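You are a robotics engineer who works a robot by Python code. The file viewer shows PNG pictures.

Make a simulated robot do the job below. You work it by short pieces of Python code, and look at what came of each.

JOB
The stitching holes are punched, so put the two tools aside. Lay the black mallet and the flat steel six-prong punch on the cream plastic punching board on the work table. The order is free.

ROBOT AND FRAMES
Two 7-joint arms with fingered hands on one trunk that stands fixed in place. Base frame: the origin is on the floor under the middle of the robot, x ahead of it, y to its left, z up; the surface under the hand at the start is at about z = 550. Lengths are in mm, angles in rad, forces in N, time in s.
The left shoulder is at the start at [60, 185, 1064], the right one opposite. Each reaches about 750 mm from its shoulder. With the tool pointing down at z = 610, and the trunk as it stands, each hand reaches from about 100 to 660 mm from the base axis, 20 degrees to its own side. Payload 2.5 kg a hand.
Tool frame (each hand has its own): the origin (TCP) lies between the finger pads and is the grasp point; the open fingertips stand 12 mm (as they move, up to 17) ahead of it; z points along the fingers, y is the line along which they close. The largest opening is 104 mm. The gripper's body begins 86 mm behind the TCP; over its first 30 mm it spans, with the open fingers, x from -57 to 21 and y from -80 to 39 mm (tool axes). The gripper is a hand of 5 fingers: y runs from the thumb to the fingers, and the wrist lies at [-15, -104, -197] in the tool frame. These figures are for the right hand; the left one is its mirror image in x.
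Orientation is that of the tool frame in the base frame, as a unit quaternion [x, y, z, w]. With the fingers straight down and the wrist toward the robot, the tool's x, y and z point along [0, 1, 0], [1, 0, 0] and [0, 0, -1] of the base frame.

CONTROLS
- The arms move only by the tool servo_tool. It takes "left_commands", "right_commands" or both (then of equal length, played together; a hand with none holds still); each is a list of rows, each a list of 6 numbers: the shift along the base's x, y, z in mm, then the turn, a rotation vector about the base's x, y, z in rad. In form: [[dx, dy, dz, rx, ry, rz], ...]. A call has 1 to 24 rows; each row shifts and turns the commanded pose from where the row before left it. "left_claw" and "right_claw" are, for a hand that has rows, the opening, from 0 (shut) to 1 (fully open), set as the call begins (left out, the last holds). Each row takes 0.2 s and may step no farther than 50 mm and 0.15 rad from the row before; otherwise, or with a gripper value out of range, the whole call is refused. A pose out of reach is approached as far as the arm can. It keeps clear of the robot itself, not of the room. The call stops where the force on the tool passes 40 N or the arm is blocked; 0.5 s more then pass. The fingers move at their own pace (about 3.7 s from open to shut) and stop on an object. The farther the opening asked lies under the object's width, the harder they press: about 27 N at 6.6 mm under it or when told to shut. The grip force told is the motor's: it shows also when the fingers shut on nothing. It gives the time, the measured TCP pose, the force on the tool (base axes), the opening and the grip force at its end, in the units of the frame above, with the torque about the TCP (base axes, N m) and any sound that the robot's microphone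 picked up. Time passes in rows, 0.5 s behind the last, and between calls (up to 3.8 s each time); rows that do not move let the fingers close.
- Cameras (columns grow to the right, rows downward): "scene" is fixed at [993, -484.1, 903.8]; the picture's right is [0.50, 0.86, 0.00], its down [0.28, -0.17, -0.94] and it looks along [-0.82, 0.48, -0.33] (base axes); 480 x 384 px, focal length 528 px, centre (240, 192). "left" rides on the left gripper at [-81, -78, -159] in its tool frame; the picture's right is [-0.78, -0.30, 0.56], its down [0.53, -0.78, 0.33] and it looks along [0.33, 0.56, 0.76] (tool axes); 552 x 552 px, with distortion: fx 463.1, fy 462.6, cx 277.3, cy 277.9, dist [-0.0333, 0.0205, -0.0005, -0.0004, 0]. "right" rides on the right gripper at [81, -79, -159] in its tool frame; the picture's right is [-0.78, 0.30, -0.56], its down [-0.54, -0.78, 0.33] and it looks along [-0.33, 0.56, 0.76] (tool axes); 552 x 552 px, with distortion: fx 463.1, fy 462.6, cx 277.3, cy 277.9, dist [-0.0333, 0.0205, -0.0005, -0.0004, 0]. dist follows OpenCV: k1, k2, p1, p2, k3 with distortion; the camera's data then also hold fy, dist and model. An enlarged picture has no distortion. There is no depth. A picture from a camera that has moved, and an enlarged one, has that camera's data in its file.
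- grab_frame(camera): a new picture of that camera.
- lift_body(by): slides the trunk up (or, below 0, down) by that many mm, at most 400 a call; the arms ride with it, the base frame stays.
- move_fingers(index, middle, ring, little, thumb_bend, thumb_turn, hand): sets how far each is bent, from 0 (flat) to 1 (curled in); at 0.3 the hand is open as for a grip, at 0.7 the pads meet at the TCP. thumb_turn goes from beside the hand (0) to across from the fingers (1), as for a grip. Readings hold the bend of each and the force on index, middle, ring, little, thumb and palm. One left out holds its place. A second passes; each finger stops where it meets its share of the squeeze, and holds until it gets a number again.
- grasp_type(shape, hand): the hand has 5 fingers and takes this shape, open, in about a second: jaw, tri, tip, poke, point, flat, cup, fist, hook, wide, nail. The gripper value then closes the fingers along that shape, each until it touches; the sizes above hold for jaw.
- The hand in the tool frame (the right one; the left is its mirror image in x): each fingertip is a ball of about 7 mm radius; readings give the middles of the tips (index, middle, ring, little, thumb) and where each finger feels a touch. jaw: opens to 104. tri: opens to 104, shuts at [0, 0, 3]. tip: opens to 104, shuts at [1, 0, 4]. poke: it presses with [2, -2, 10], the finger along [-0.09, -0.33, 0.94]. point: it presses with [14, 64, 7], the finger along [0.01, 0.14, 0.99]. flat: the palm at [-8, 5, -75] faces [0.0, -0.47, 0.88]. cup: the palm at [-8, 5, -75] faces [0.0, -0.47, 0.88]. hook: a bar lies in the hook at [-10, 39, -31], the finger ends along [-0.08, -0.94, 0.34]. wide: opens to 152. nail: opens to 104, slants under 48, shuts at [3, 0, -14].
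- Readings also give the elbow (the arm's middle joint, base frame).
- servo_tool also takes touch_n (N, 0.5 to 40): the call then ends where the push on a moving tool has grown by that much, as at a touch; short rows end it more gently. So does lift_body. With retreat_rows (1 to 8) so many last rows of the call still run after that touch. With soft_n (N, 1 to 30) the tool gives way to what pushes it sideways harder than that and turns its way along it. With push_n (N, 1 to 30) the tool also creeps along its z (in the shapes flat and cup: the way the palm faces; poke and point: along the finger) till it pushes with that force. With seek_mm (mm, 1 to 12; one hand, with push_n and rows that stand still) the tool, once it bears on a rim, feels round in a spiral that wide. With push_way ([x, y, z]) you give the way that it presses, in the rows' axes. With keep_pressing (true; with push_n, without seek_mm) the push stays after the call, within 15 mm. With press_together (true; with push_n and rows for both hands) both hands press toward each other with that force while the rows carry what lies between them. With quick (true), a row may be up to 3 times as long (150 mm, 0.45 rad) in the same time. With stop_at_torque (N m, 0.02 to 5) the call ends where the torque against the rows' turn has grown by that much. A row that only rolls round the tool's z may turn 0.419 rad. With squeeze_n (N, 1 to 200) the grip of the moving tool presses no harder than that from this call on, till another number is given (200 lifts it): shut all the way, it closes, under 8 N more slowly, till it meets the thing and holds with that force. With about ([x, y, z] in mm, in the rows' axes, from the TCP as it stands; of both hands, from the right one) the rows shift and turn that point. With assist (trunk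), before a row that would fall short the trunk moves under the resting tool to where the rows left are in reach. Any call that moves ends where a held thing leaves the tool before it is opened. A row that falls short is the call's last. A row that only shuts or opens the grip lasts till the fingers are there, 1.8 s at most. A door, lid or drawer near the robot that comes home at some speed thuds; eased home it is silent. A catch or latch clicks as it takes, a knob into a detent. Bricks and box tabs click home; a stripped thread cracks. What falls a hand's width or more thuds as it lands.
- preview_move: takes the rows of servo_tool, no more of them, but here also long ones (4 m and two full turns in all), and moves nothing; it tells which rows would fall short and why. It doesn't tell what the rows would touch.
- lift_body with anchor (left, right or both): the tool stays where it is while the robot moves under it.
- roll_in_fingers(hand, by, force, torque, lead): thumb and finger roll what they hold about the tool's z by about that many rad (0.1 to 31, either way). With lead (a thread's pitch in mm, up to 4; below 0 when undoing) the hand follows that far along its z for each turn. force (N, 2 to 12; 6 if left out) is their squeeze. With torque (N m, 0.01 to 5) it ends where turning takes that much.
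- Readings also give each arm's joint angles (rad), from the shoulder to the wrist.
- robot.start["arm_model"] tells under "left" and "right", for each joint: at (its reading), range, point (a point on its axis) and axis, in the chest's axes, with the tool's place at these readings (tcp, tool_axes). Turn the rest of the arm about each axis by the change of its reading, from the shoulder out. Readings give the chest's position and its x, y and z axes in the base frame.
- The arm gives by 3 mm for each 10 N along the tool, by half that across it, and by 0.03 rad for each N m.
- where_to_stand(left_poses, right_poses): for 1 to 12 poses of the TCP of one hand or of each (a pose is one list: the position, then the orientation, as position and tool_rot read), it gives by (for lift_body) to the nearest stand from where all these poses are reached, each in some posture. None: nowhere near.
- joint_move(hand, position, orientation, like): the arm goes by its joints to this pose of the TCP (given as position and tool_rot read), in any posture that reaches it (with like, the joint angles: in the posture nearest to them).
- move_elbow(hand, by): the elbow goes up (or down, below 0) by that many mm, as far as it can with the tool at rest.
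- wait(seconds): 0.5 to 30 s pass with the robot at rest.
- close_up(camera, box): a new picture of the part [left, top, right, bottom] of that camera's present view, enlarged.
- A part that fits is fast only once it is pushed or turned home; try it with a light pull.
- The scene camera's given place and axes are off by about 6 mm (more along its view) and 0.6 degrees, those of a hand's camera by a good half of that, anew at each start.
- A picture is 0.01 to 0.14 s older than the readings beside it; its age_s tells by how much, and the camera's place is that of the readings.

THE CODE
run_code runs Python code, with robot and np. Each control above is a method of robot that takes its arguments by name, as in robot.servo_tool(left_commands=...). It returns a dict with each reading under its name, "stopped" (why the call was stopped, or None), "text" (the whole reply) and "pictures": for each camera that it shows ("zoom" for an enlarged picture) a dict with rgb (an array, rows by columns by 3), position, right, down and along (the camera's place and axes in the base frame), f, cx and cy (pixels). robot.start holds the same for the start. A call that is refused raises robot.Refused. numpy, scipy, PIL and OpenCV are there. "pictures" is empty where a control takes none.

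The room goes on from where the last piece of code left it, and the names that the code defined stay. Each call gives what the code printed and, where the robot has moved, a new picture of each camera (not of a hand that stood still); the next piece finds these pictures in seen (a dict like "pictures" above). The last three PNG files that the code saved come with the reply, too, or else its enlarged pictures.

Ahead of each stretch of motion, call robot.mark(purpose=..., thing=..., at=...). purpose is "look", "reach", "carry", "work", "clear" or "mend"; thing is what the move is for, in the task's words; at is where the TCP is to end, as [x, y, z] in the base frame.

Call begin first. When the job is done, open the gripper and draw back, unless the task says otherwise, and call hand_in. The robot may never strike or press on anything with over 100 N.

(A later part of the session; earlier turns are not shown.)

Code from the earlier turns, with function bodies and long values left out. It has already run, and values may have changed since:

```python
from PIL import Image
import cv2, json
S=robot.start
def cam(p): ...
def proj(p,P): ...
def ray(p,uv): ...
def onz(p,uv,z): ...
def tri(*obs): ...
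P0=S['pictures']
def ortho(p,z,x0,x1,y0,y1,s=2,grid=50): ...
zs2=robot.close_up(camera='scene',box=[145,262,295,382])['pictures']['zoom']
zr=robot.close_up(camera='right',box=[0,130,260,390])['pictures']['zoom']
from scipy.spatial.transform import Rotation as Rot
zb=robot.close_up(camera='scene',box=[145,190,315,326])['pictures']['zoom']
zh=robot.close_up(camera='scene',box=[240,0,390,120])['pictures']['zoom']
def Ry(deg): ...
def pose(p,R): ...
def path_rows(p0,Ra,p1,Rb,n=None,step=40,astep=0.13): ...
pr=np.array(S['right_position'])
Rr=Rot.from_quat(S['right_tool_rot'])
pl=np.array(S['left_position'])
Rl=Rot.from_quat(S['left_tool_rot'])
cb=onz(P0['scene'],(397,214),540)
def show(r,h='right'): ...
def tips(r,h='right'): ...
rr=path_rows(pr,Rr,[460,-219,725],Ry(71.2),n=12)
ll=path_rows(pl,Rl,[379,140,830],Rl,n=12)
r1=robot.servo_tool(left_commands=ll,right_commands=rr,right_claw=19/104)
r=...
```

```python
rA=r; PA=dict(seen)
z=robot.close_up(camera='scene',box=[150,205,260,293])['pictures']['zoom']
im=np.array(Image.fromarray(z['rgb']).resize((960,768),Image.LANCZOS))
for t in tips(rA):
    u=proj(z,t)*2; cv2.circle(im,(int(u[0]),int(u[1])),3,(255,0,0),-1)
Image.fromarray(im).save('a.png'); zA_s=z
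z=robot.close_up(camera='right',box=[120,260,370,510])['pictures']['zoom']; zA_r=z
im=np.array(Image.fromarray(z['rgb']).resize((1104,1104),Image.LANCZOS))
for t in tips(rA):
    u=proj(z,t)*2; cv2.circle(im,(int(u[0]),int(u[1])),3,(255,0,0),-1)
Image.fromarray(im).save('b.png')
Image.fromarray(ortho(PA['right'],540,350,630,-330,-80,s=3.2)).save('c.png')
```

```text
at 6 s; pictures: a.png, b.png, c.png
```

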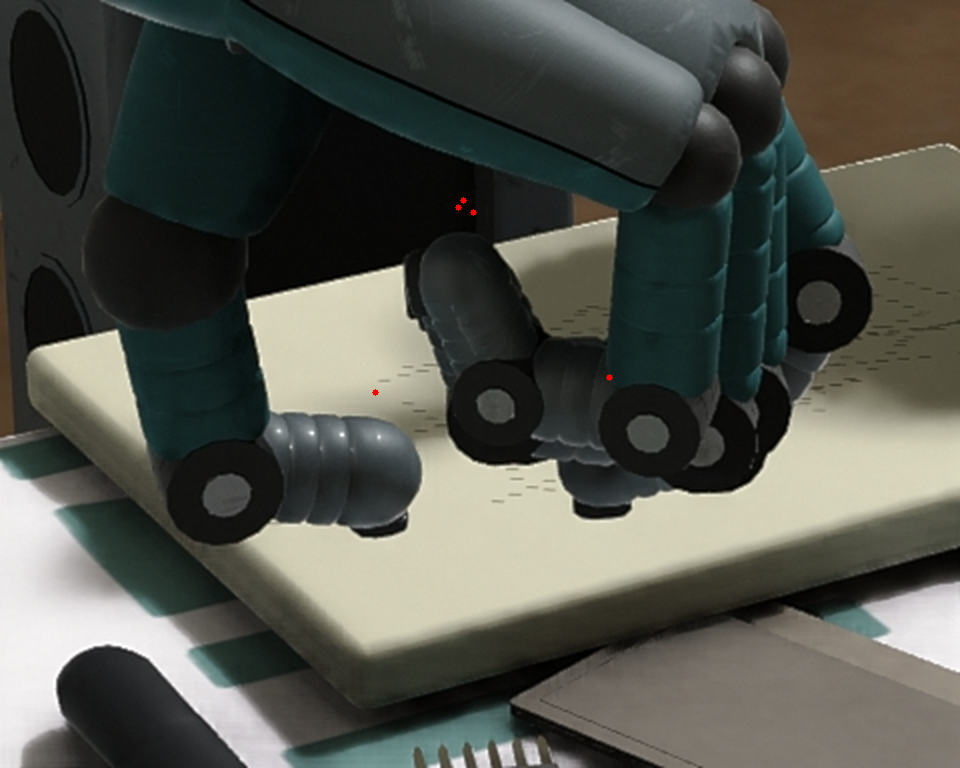

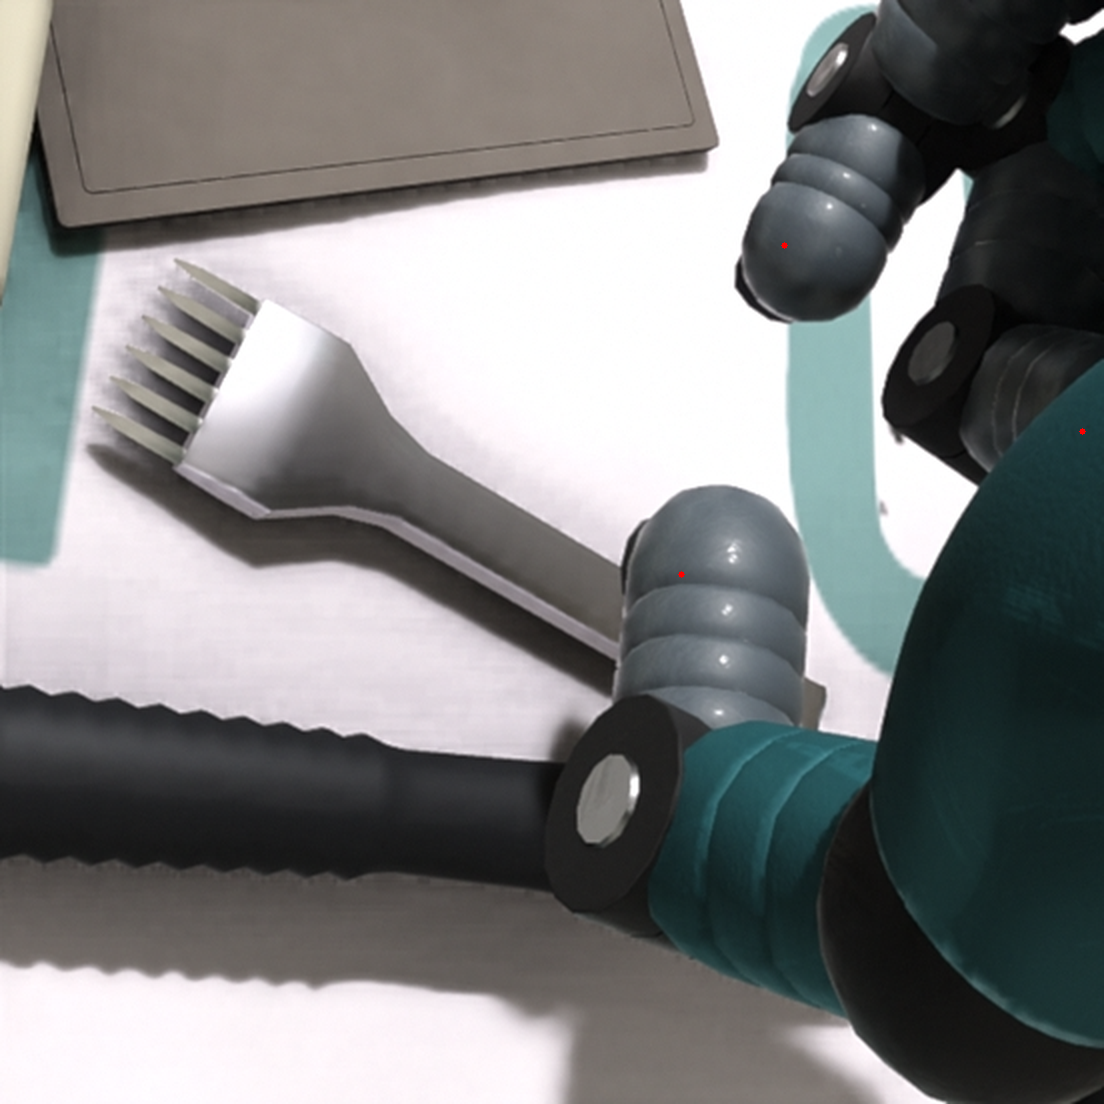

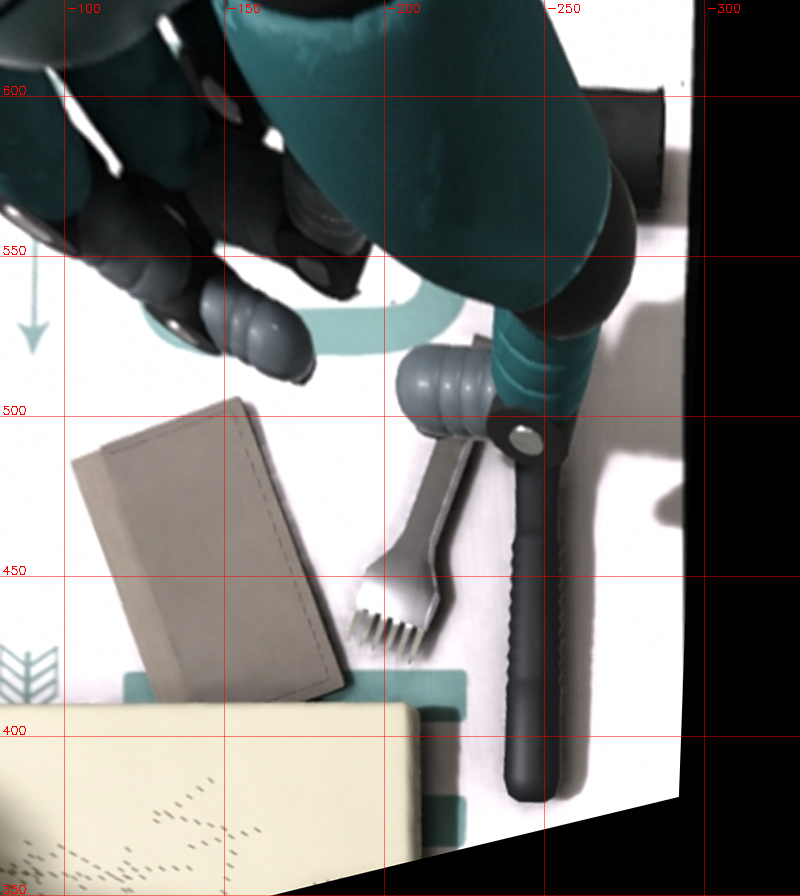

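```python
from scipy.optimize import least_squares
views={'s':P0['scene'],'r0':P0['right'],'l0':P0['left'],'rA':PA['right'],'lA':PA['left']}
camof={'s':'s','r0':'r','l0':'l','rA':'r','lA':'l'}
def o2px(v,c,rw,z=540,x1=630,y1=-80,s=3.2): return proj(views[v],[x1-rw/s,y1-c/s,z])
def z2px(v,zp,uv):
    o,d=ray(zp,uv); return proj(views[v],np.array(views[v]['position'])+d*300)
F={ # name: (onmat, {view: ortho px})
'dot':(1,{'s':(380,310),'r0':(375.5,312),'l0':(372.5,306.5)}),
'Lt':(1,{'s':(491.5,67),'r0':(492,60.5),'l0':(491,55.5)}),
'Lb':(1,{'s':(490.5,113),'r0':(491,106.5),'l0':(489.5,101.5)}),
'Lin':(1,{'r0':(214,113),'l0':(210,104)}),
'sdot':(1,{'r0':(411,320),'l0':(408.5,316),'rA':(394,303)}),
'barR':(1,{'s':(489,666),'rA':(466.5,671)}),
'barL':(1,{'s':(160,666),'l0':(139,680),'rA':(124,672)}),
'arrow':(1,{'l0':(51,366),'rA':(34,354)}),
'feather':(1,{'s':(68,645),'l0':(42,658),'rA':(23,651)}),
'dot3':(1,{'r0':(696,106),'rA':(683,84)}),
'w1':(0,{'s':(105,479),'l0':(93,471),'rA':(71,461)}),
'w2':(0,{'s':(267,427),'l0':(263,409),'rA':(239,396)}),
'w3':(0,{'s':(367,704),'rA':(344,685)}),
'prong6':(0,{'s':(429,685),'rA':(409,661)}),
}
OBS=[]
for n,(m,o) in F.items():
    for v,(c,rw) in o.items(): OBS.append((n,v,o2px(v,c,rw)))
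OBS.append(('arrow','s',o2px('s',387,215,552,650,100,1.8)))
tA=tips(rA)
KN=[(tA[4],'s',z2px('s',zA_s,(368/2,470/2)),1.0),(tA[0],'s',z2px('s',zA_s,(603/2,462/2)),1.0),
    (tA[4],'rA',z2px('rA',zA_r,(722/2,570/2)),3.0),(tA[0],'rA',z2px('rA',zA_r,(815/2,250/2)),3.0)]
t0l=tips(S,'left')
KN+=[(t0l[4],'s',z2px('s',zh,(197/2,600/2)),1.5),(t0l[0],'s',z2px('s',zh,(485/2,681/2)),1.5),(t0l[1],'s',z2px('s',zh,(553/2,681/2)),1.5)]
def corr(p,e):
    o,R=cam(p); q=dict(p); q['position']=o+e[:3]@R
    Rn=Rot.from_rotvec(e[3:]).as_matrix().T@R
    q['right'],q['down'],q['along']=Rn; return q
def BA():
    names=list(F); 
    X0=np.array([onz(views[[o for o in OBS if o[0]==n][0][1]],[o for o in OBS if o[0]==n][0][2],545) for n in names])
    def unpack(x): return {'s':x[0:6],'r':x[6:12],'l':x[12:18]},x[18],x[19:].reshape(-1,3)
    def res(x):
        E,zm,X=unpack(x); V={v:corr(views[v],E[camof[v]]) for v in views}; out=[]
        for n,v,uv in OBS: out+=list((proj(V[v],X[names.index(n)])-uv)/(0.5 if v=='s' else 0.9))
        for P,v,uv,sg in KN: out+=list((proj(V[v],P)-uv)/sg)
        for i,n in enumerate(names):
            if F[n][0]: out.append((X[i,2]-zm)/0.2)
        out+=list(E['s']/[5,5,8,.008,.008,.008])+list(E['r']/[3,3,3,.005,.005,.005])+list(E['l']/[3,3,3,.005,.005,.005])
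        return np.array(out)
    sol=least_squares(res,np.r_[np.zeros(18),545,X0.ravel()],x_scale='jac')
    E,zm,X=unpack(sol.x); C=np.linalg.inv(sol.jac.T@sol.jac)
    print('zm',zm,'+-',np.sqrt(C[18,18]),'rms',np.sqrt(np.mean(sol.fun**2)))
    for k in E: print(k,np.round(E[k][:3],1),np.round(np.degrees(E[k][3:]),2))
    for n,x in zip(names,X): print(n,np.round(x,1))
    print(np.round(sol.fun[:2*(len(OBS)+len(KN))],1))
    return E,zm
E,zm=BA()
Image.fromarray(ortho(corr(zs2,E['s']),zm+10,350,630,-330,-80,s=3.2)).save('a.png')
Image.fromarray(ortho(corr(zr,E['r']),zm+10,350,630,-330,-80,s=3.2)).save('b.png')
Image.fromarray(ortho(corr(PA['right'],E['r']),zm+10,350,630,-330,-80,s=3.2)).save('c.png')
```

```text
zm 548.5237556522831 +- 0.9947398898400125 rms 0.30258200582645867
s [-1.  -4.7 -1.5] [0.59 0.21 0.15]
r [-2.9 -0.2 -2.5] [ 0.11 -0.02  0.1 ]
l [1.2 0.5 0.6] [-0.11  0.03 -0.09]
dot [ 527.7 -194.6  548.5]
Lt [ 604.7 -230.5  548.5]
Lb [ 590.4 -230.1  548.5]
Lin [ 589.  -145.   548.5]
sdot [ 524.9 -205.7  548.5]
barR [ 414.1 -227.6  548.5]
barL [ 413.9 -124.   548.5]
arrow [509.5 -97.1 548.6]
feather [420.3 -94.1 548.5]
dot3 [ 590.6 -292.9  548.5]
w1 [ 476.6 -109.5  550.4]
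w2 [ 494.8 -161.   551.8]
w3 [ 408.8 -192.3  552.7]
prong6 [ 415.7 -211.8  553.3]
[-0.2  0.   0.1 -0.2 -0.   0.2 -0.2 -0.1  0.1  0.1 -0.4 -0.1 -0.1  0.2
 -0.1  0.1 -0.1  0.   0.2 -0.2  0.2  0.3  0.2  0.2  0.  -0.1  0.  -0.2
 -0.1 -0.   0.  -0.  -0.5  0.2  0.1 -0.3  0.2 -0.6  0.4 -0.3 -0.4 -0.3
  0.3 -0.3 -0.   0.2 -0.   0.4 -0.2 -0.   0.   0.1 -0.5  0.4 -0.1  0.1
  0.3 -0.3  0.4 -0.3  0.   0.1 -0.1  0.4  0.1 -0.1 -0.   0.1  0.6 -0.2
 -0.2  0.3  0.3  0.4  0.   0.4 -0.2 -0.5 -0.4  0.3 -0.  -0.  -0.1 -0.1
 -0.1 -0.6 -0.   0. ]
at 6 s; pictures: a.png, b.png, c.png
```

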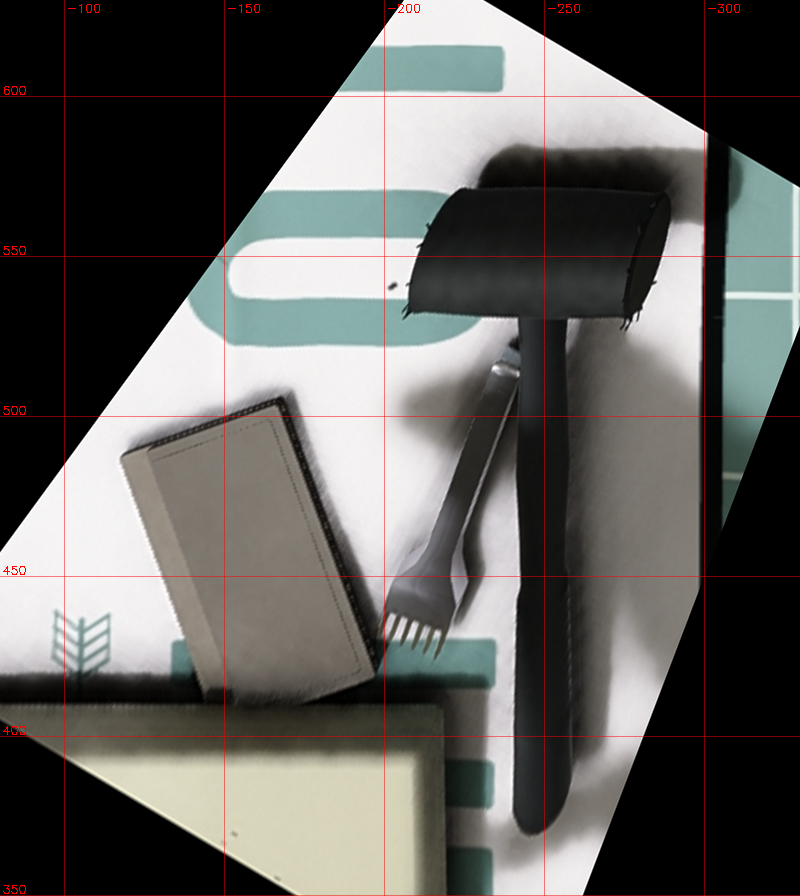

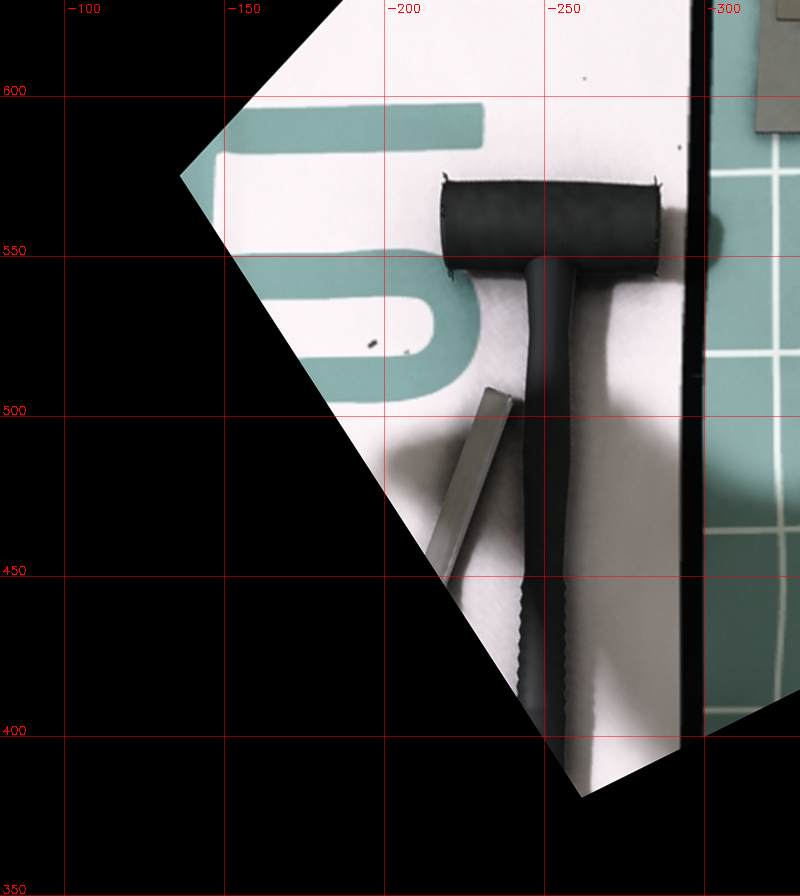

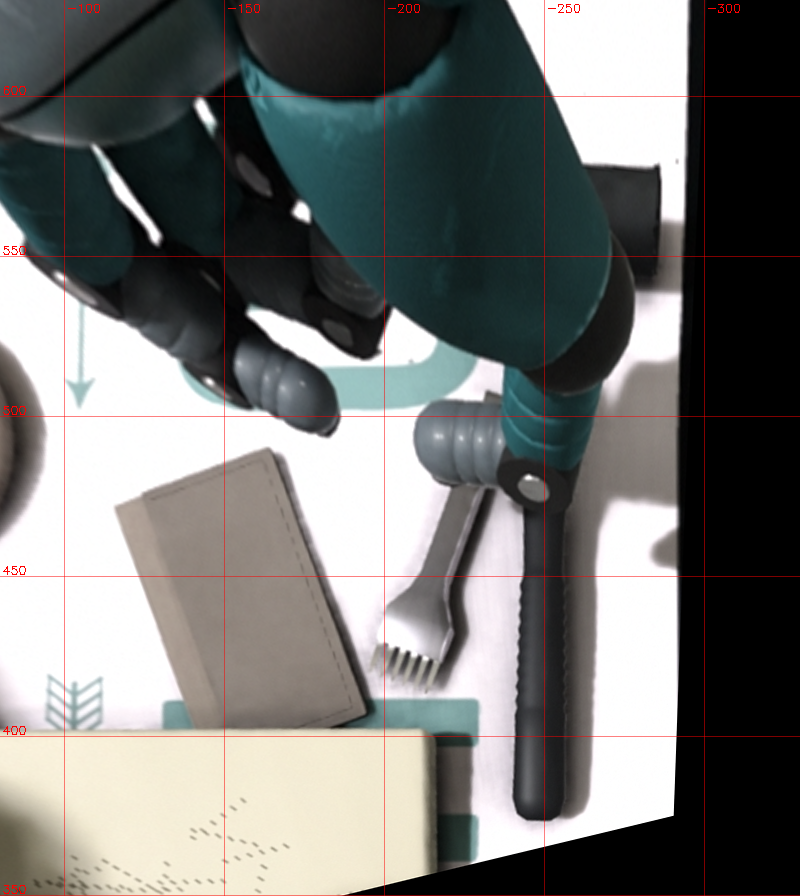

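```python
cmdP=np.array([460,-219,605.]); cmdR=Ry(71.2)
def go(p,R,n=None,step=40,astep=0.13,**kw):
    global cmdP,cmdR,r
    rows=path_rows(cmdP,cmdR,p,R,n,step,astep)
    r=robot.servo_tool(right_commands=rows,**kw)
    if r['stopped'] is None: cmdP=np.array(p,float);cmdR=R
    else: cmdP=np.array(r['right_position']);cmdR=Rot.from_quat(r['right_tool_rot']); print(r['text'])
    show(r); return r
robot.mark(purpose='reach',thing='black mallet',at=[523,-252,562])
r=robot.grasp_type(shape='tri',hand='right'); show(r)
go([523,-251.7,592],Ry(88.5),n=8,right_claw=34/104)
```

```text
stopped: None t 6.7
  position [458.9, -219.8, 604.9]
  tool_rot [0.166, 0.986, 0.001, -0.002]
  contact_force [0.1, 0.0, 0.2]
  wrist_torque [-0.01, -0.03, 0.01]
  finger_gap 94.7
  grip_force 0.0
  bend [0.31, 0.35, 0.95, 0.96, 0.33, 0.97]
  finger forces [0.0, 0.0, 0.1, 0.0, 0.0, 0.0]
  fingertips [[7.6, 56.3, 2.7], [-8.7, 51.9, 4.5], [-25.4, -7.7, -54.9], [-37.4, -8.5, -61.1], [0.4, -58.2, 1.6]]
  joint angles [0.583, 0.761, -0.485, 1.412, 1.433, -1.347, -1.04]
  elbow [186.7, -367.7, 784.3]
  tips base [[470.1, -164.1, 602.3], [484.1, -173.6, 600.4], [480.6, -235.5, 659.7], [491.7, -240.2, 665.8], [439.5, -274.7, 603.2]]
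stopped: None t 8.9
  position [523.3, -251.4, 591.1]
  tool_rot [0.015, 1.0, -0.001, 0.0]
  contact_force [0.8, 0.2, 0.5]
  wrist_torque [0.02, 0.01, 0.04]
  finger_gap 32.9
  grip_force 0.0
  bend [0.57, 0.57, 0.95, 0.96, 0.58, 1.0]
  finger forces [0.1, 0.0, 0.1, 0.0, 0.1, 0.1]
  fingertips [[8.8, 24.5, 3.7], [-9.3, 23.2, 4.7], [-25.4, -7.7, -54.9], [-35.5, -8.6, -62.3], [0.0, -25.7, 2.9]]
  joint angles [1.171, 0.38, -0.548, 0.188, 1.29, -1.541, -1.911]
  elbow [299.3, -273.7, 862.3]
  tips base [[515.2, -226.7, 587.4], [533.3, -228.5, 586.4], [548.5, -259.7, 646.0], [558.5, -260.9, 653.4], [522.5, -277.1, 588.3]]
at 9 s; pictures: scene, right
```

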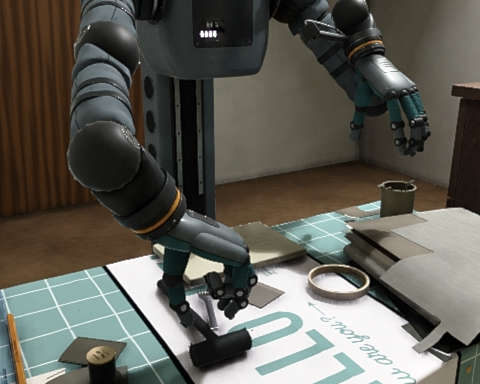

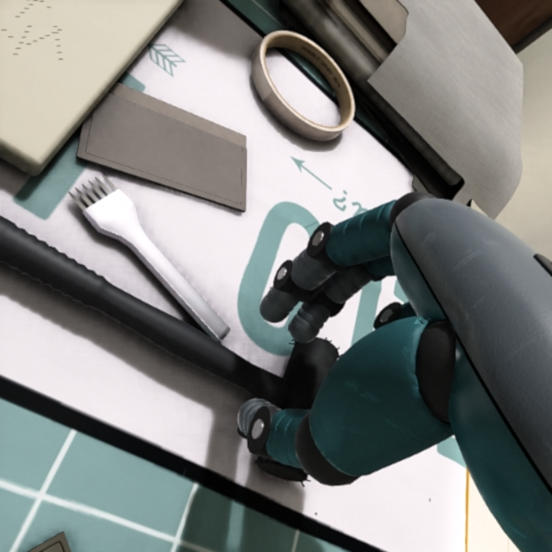

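```python
rB=r; PB=dict(seen)
def zoomshot(camn,box,fn,pts=(),sc=2,pts2=()):
    z=robot.close_up(camera=camn,box=box)['pictures']['zoom']; zc=corr(z,E[camn[0]])
    h,w=z['rgb'].shape[:2]
    im=np.array(Image.fromarray(z['rgb']).resize((w*sc,h*sc),Image.LANCZOS))
    for t in pts:
        u=proj(zc,t)*sc; cv2.circle(im,(int(u[0]),int(u[1])),3,(255,0,0),-1)
    for t in pts2:
        u=proj(zc,t)*sc; rad=7*sc*z['f']/np.linalg.norm(np.array(t)-zc['position']); cv2.circle(im,(int(u[0]),int(u[1])),int(rad),(0,200,0),1)
    Image.fromarray(im).save(fn); return zc
tB=tips(rB)
zB_s=zoomshot('scene',[160,270,285,370],'a.png',tB,pts2=tB[[0,1,4]]-[0,0,28])
zB_r=zoomshot('right',[160,250,400,490],'b.png',tB,pts2=tB[[0,1,4]]-[0,0,28])
Image.fromarray(ortho(corr(PB['right'],E['r']),zm,350,630,-330,-80,s=3.2)).save('c.png')
```

```text
at 9 s; pictures: a.png, b.png, c.png
```

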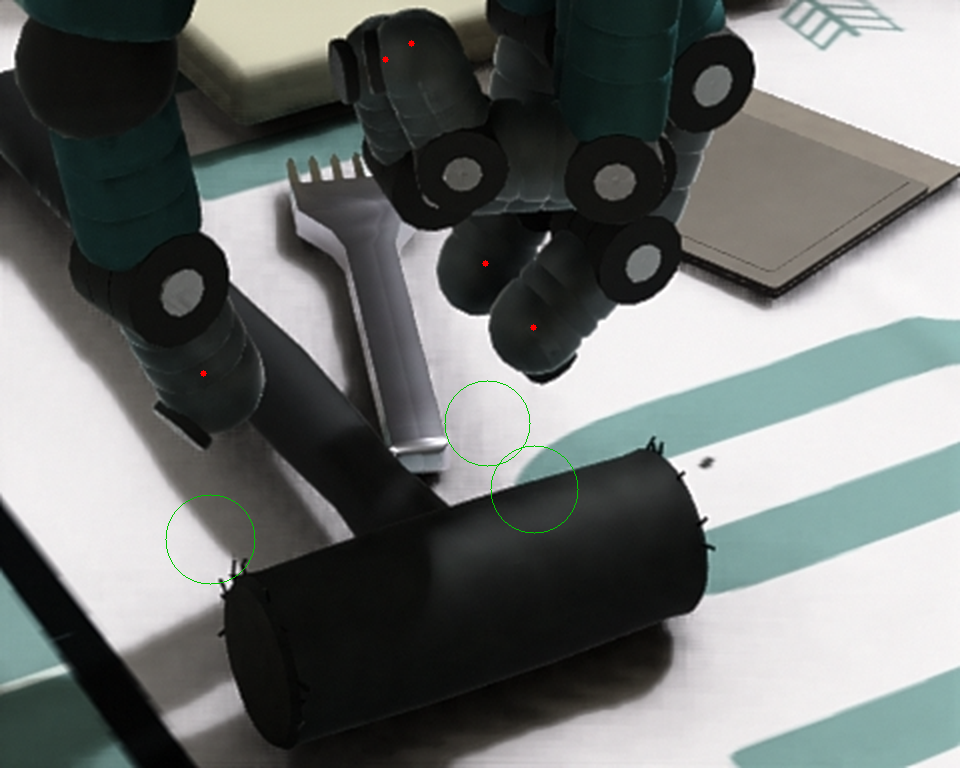

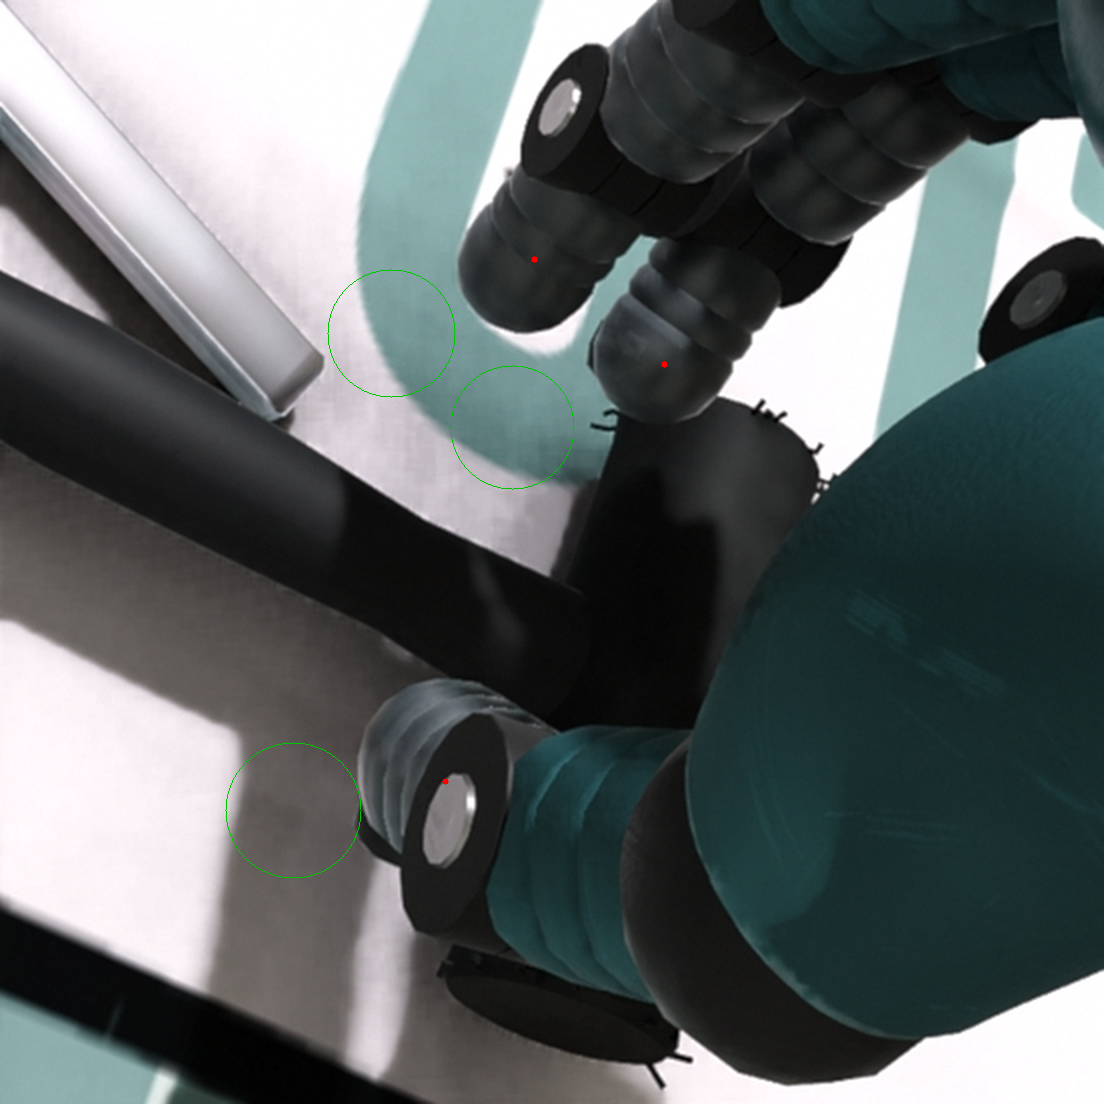

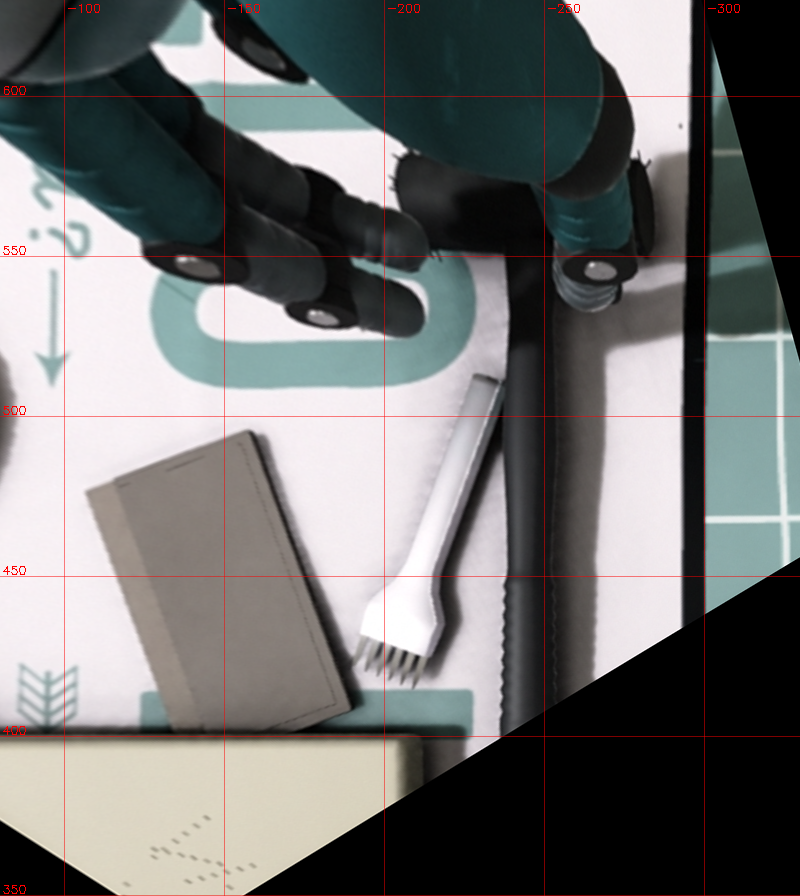

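```python
print('butt corner',tri((zB_s,(447/2,441/2)),(zB_r,(320/2,355/2))))
print('butt corner2',tri((zB_s,(395/2,448/2)),(zB_r,(275/2,403/2))))
print('hair',tri((zB_s,(712/2,547/2)),(zB_r,(828/2,483/2))))
r=robot.lift_body(by=-28,touch_n=5); show(r)
cmdP=cmdP+[0,0,-28]
tB=tips(r)
zC_s=zoomshot('scene',[165,290,270,374],'a.png',tB)
zC_r=zoomshot('right',[180,250,420,490],'b.png',tB)
```

```text
butt corner (array([ 510.2, -231. ,  554.8]), [0.1, 0.1])
butt corner2 (array([ 507.4, -238.5,  554.6]), [0.2, 0.2])
hair (array([ 569.9, -219.3,  567.2]), [0.7, 0.7])
stopped: None t 11.2
  position [523.0, -251.1, 561.9]
  tool_rot [0.015, 1.0, -0.001, -0.001]
  contact_force [-0.2, 0.3, 0.7]
  wrist_torque [0.04, 0.0, 0.01]
  finger_gap 33.1
  grip_force 0.1
  bend [0.57, 0.57, 0.95, 0.96, 0.57, 1.0]
  finger forces [0.0, 0.0, 0.0, 0.1, 0.0, 0.1]
  fingertips [[8.8, 24.5, 3.7], [-9.3, 23.2, 4.7], [-25.4, -7.7, -54.9], [-35.5, -8.6, -62.3], [0.0, -25.7, 2.9]]
  joint angles [1.175, 0.384, -0.592, 0.188, 1.333, -1.538, -1.908]
  elbow [302.2, -272.8, 833.2]
  tips base [[514.9, -226.4, 558.2], [533.0, -228.2, 557.1], [548.3, -259.5, 616.8], [558.4, -260.6, 624.1], [522.2, -276.8, 559.1]]
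at 11 s; pictures: scene, right, left, a.png, b.png
```

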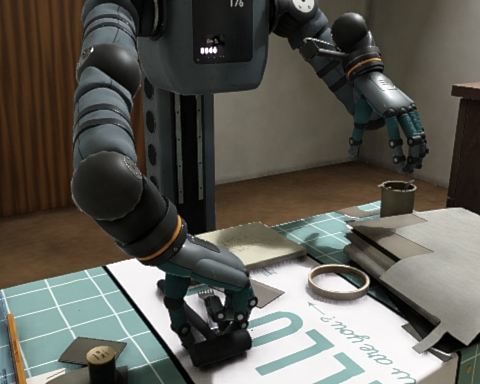

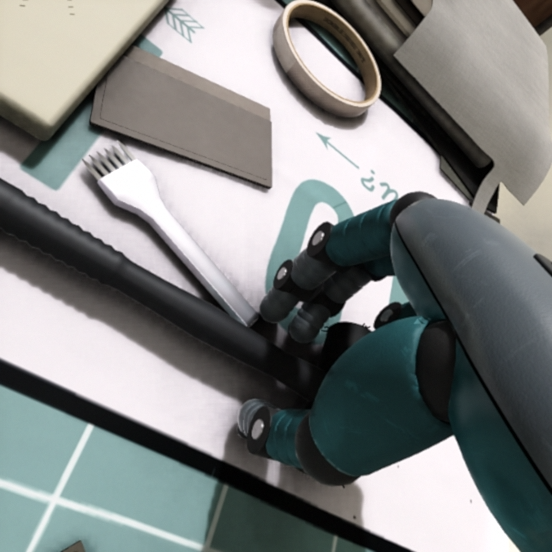

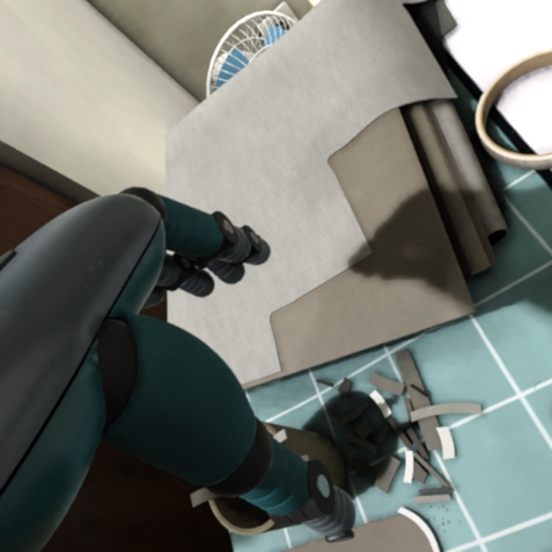

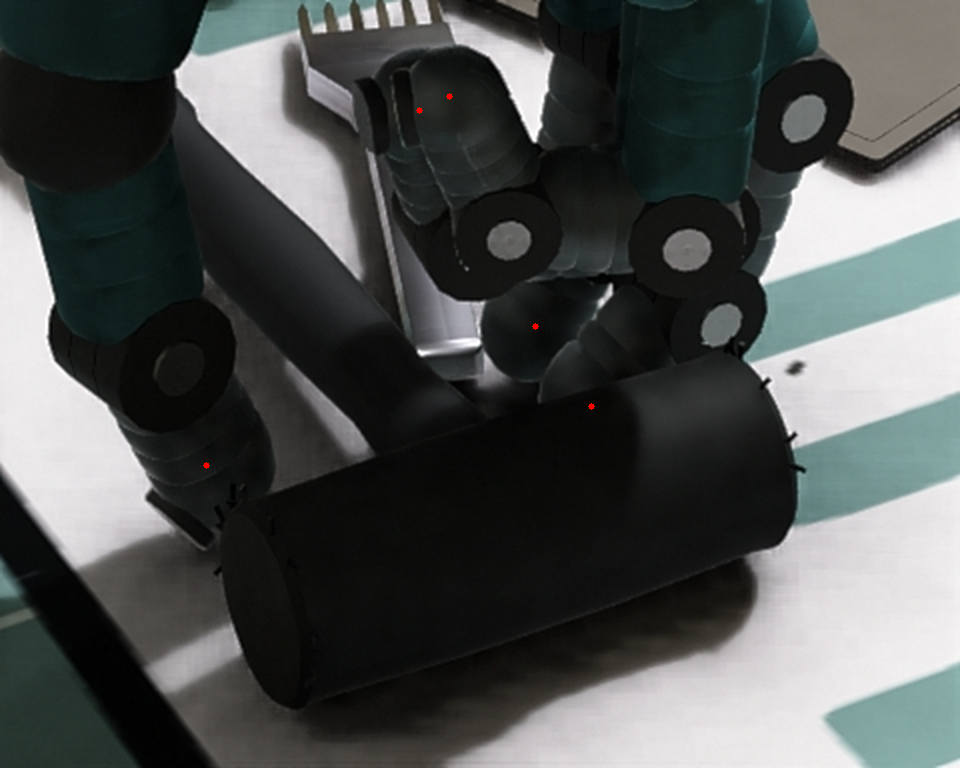

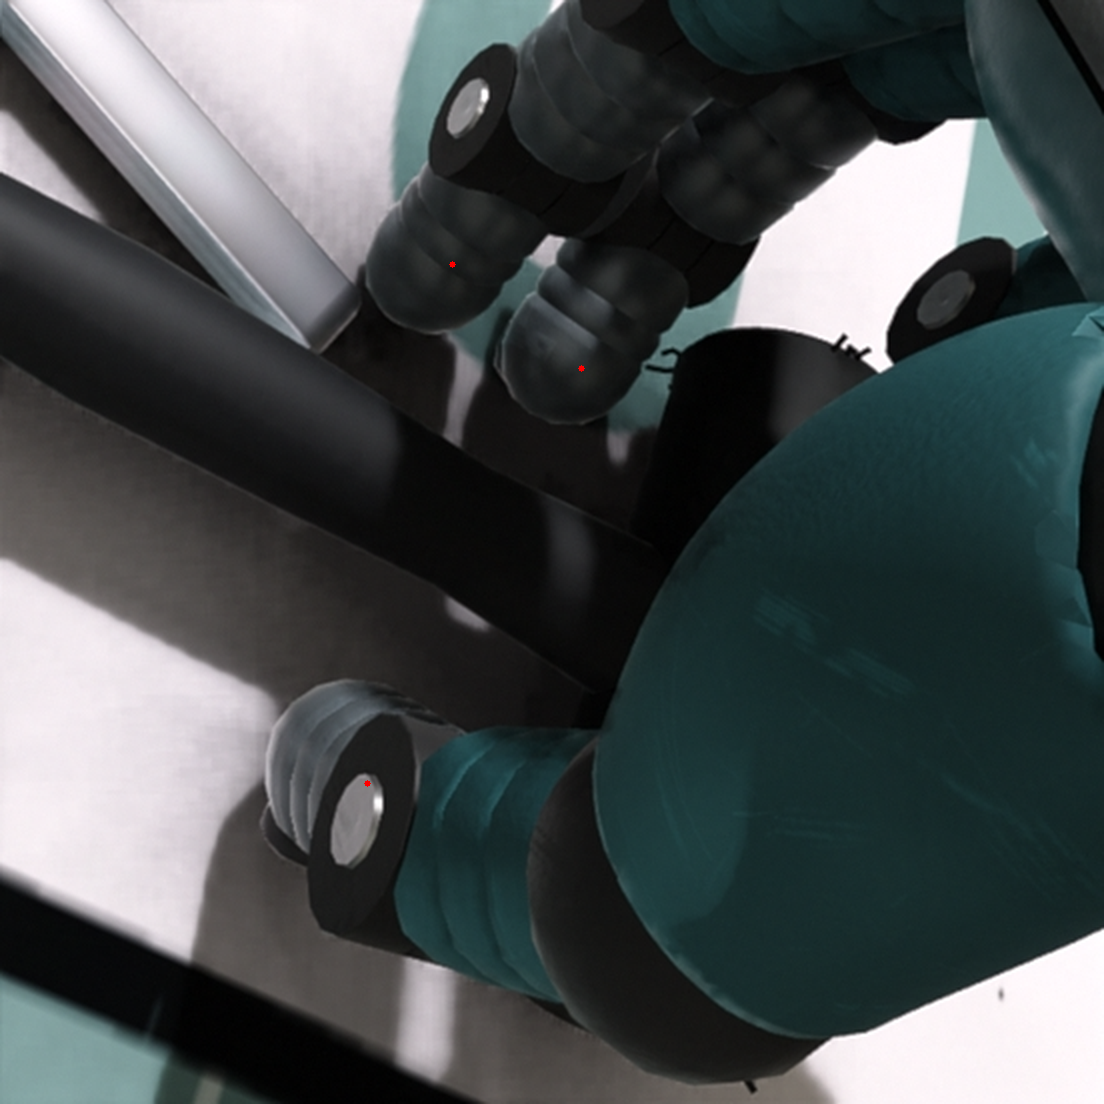

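```python
robot.mark(purpose='reach',thing='black mallet',at=[524.5,-251.5,563.5])
r=robot.servo_tool(right_commands=[[1.5,0,1.5,0,0,0]]+[[0]*6]*5,right_claw=0,squeeze_n=22)
cmdP=cmdP+[1.5,0,1.5]
show(r); rG=r
tB=tips(r)
zC_s=zoomshot('scene',[150,270,275,370],'a.png',tB)
zC_r=zoomshot('right',[180,250,420,490],'b.png',tB)
Image.fromarray(ortho(corr(zb,E['s']),561,240,460,-280,20,s=3)).save('c.png')
```

```text
stopped: None t 12.9
  position [523.6, -252.5, 564.0]
  tool_rot [0.015, 1.0, -0.001, -0.001]
  contact_force [0.6, 0.7, 0.5]
  wrist_torque [0.02, 0.0, 0.0]
  finger_gap 8.0
  grip_force 22.4
  bend [0.68, 0.68, 0.98, 1.0, 0.66, 1.0]
  finger forces [8.9, 11.0, 0.0, 0.1, 19.9, 0.0]
  fingertips [[7.8, 12.3, 4.5], [-6.5, 9.7, 4.0], [-25.2, -6.2, -59.9], [-36.1, -6.7, -66.6], [0.6, -12.7, 2.5]]
  joint angles [1.169, 0.389, -0.59, 0.206, 1.332, -1.543, -1.897]
  elbow [297.3, -274.8, 834.3]
  tips base [[516.2, -240.0, 559.5], [530.4, -243.0, 560.0], [548.7, -259.3, 623.9], [559.6, -260.1, 630.5], [522.6, -265.2, 561.5]]
at 13 s; pictures: scene, right, a.png, b.png, c.png
```

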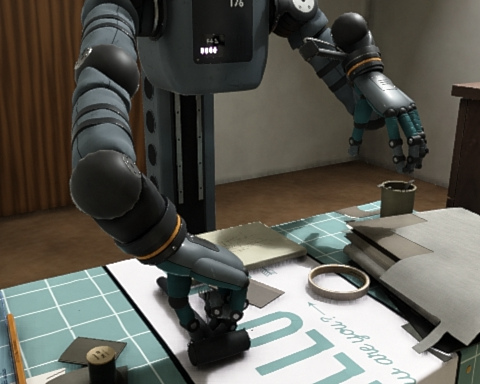

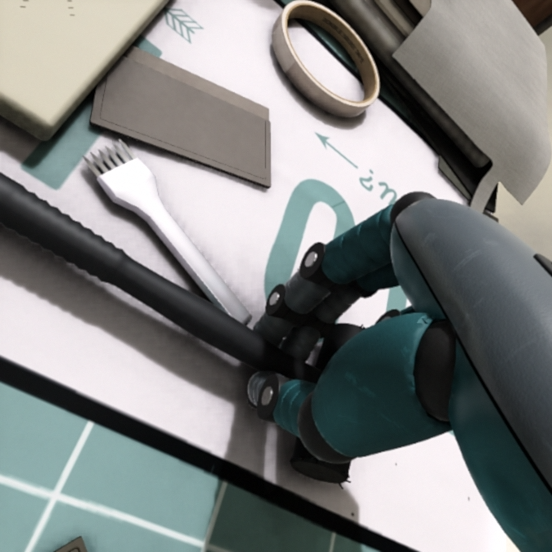

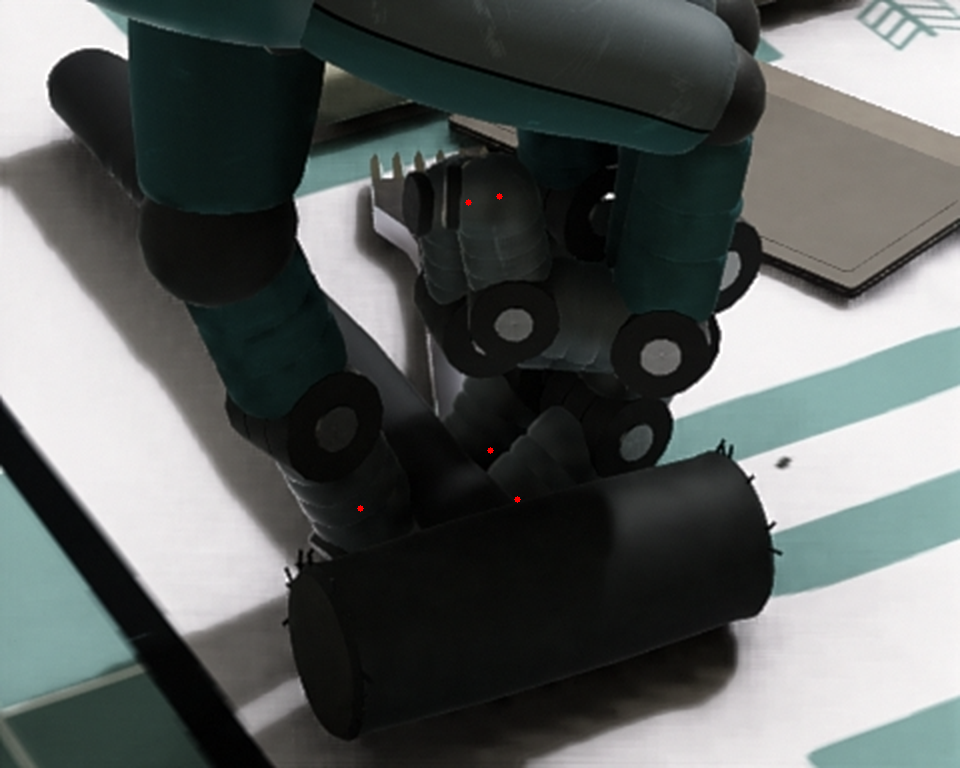

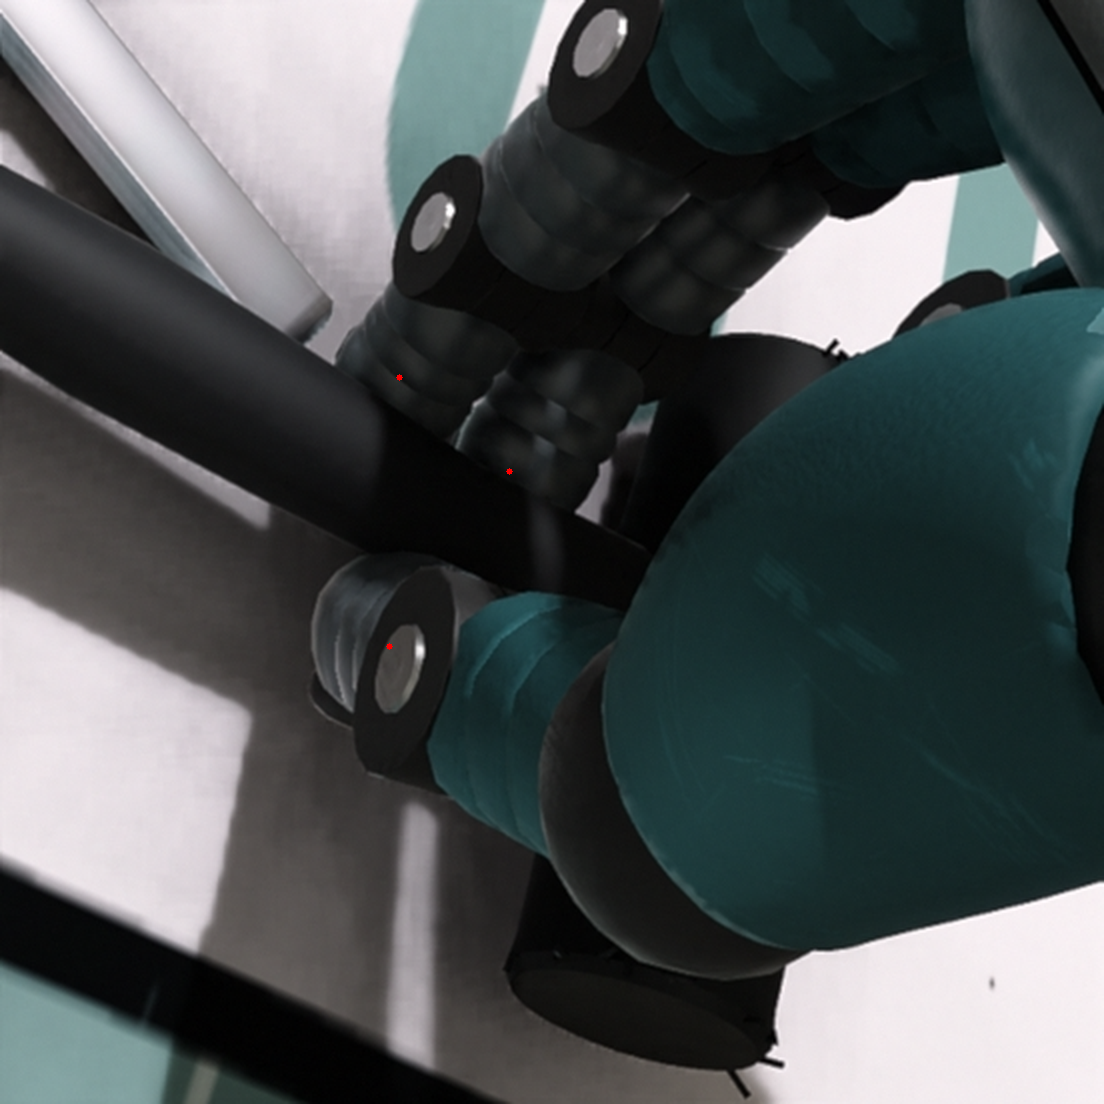

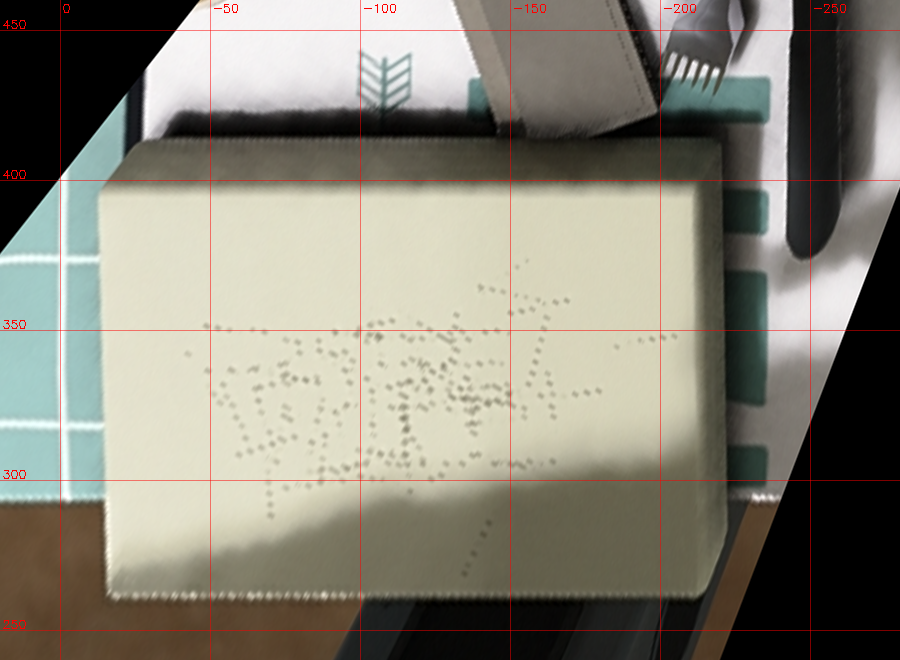

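```python
robot.mark(purpose='carry',thing='black mallet',at=[311,-167.5,579])
rows=[[0,0,5,0,0,0],[0,0,9,0,0,0],[-2,0,13,0,0,0],[-5,0,15,0,0,0]]
r=robot.servo_tool(right_commands=rows); show(r)
cmdP=np.array(r['right_position']);cmdR=Rot.from_quat(r['right_tool_rot'])
print(robot.preview_move(right_commands=path_rows(cmdP,cmdR,[311,-167.5,597],Ry(0.3),n=15)+[[0,0,-20,0,0,0]])['text'])
zC_s=zoomshot('scene',[140,240,290,360],'a.png',tips(r))
```

```text
stopped: None t 14.8
  position [516.6, -250.5, 608.5]
  tool_rot [0.015, 1.0, -0.001, -0.001]
  contact_force [0.1, -0.7, -1.3]
  wrist_torque [0.0, 0.03, -0.01]
  finger_gap 7.8
  grip_force 21.5
  bend [0.68, 0.68, 1.0, 1.0, 0.66, 1.0]
  finger forces [9.1, 11.3, 0.0, 0.1, 20.1, 0.0]
  fingertips [[6.6, 10.4, 3.9], [-6.5, 9.7, 4.0], [-25.0, -4.5, -64.8], [-36.7, -5.9, -71.0], [0.6, -12.7, 2.5]]
  joint angles [1.037, 0.532, -0.536, 0.689, 1.37, -1.656, -1.609]
  elbow [272.1, -313.1, 808.2]
  tips base [[510.3, -239.9, 604.6], [523.4, -241.0, 604.5], [541.6, -255.6, 673.3], [553.3, -257.4, 679.4], [515.6, -263.2, 606.0]]
right hand would fall short: row 15 (row 15: joint 4 at its end (1 is at the shoulder); short by 14.0 mm and 0.105 rad; another posture of the arm reaches the last pose; with assist the robot looks for a place from which the rows are in reach)
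right fingertips at the last pose, as now bent (base frame): [[321.0, -161.0, 571.0], [320.0, -175.0, 571.0], [305.0, -194.0, 640.0], [304.0, -206.0, 646.0], [298.0, -169.0, 572.0]]
at 15 s; pictures: scene, right, a.png
```

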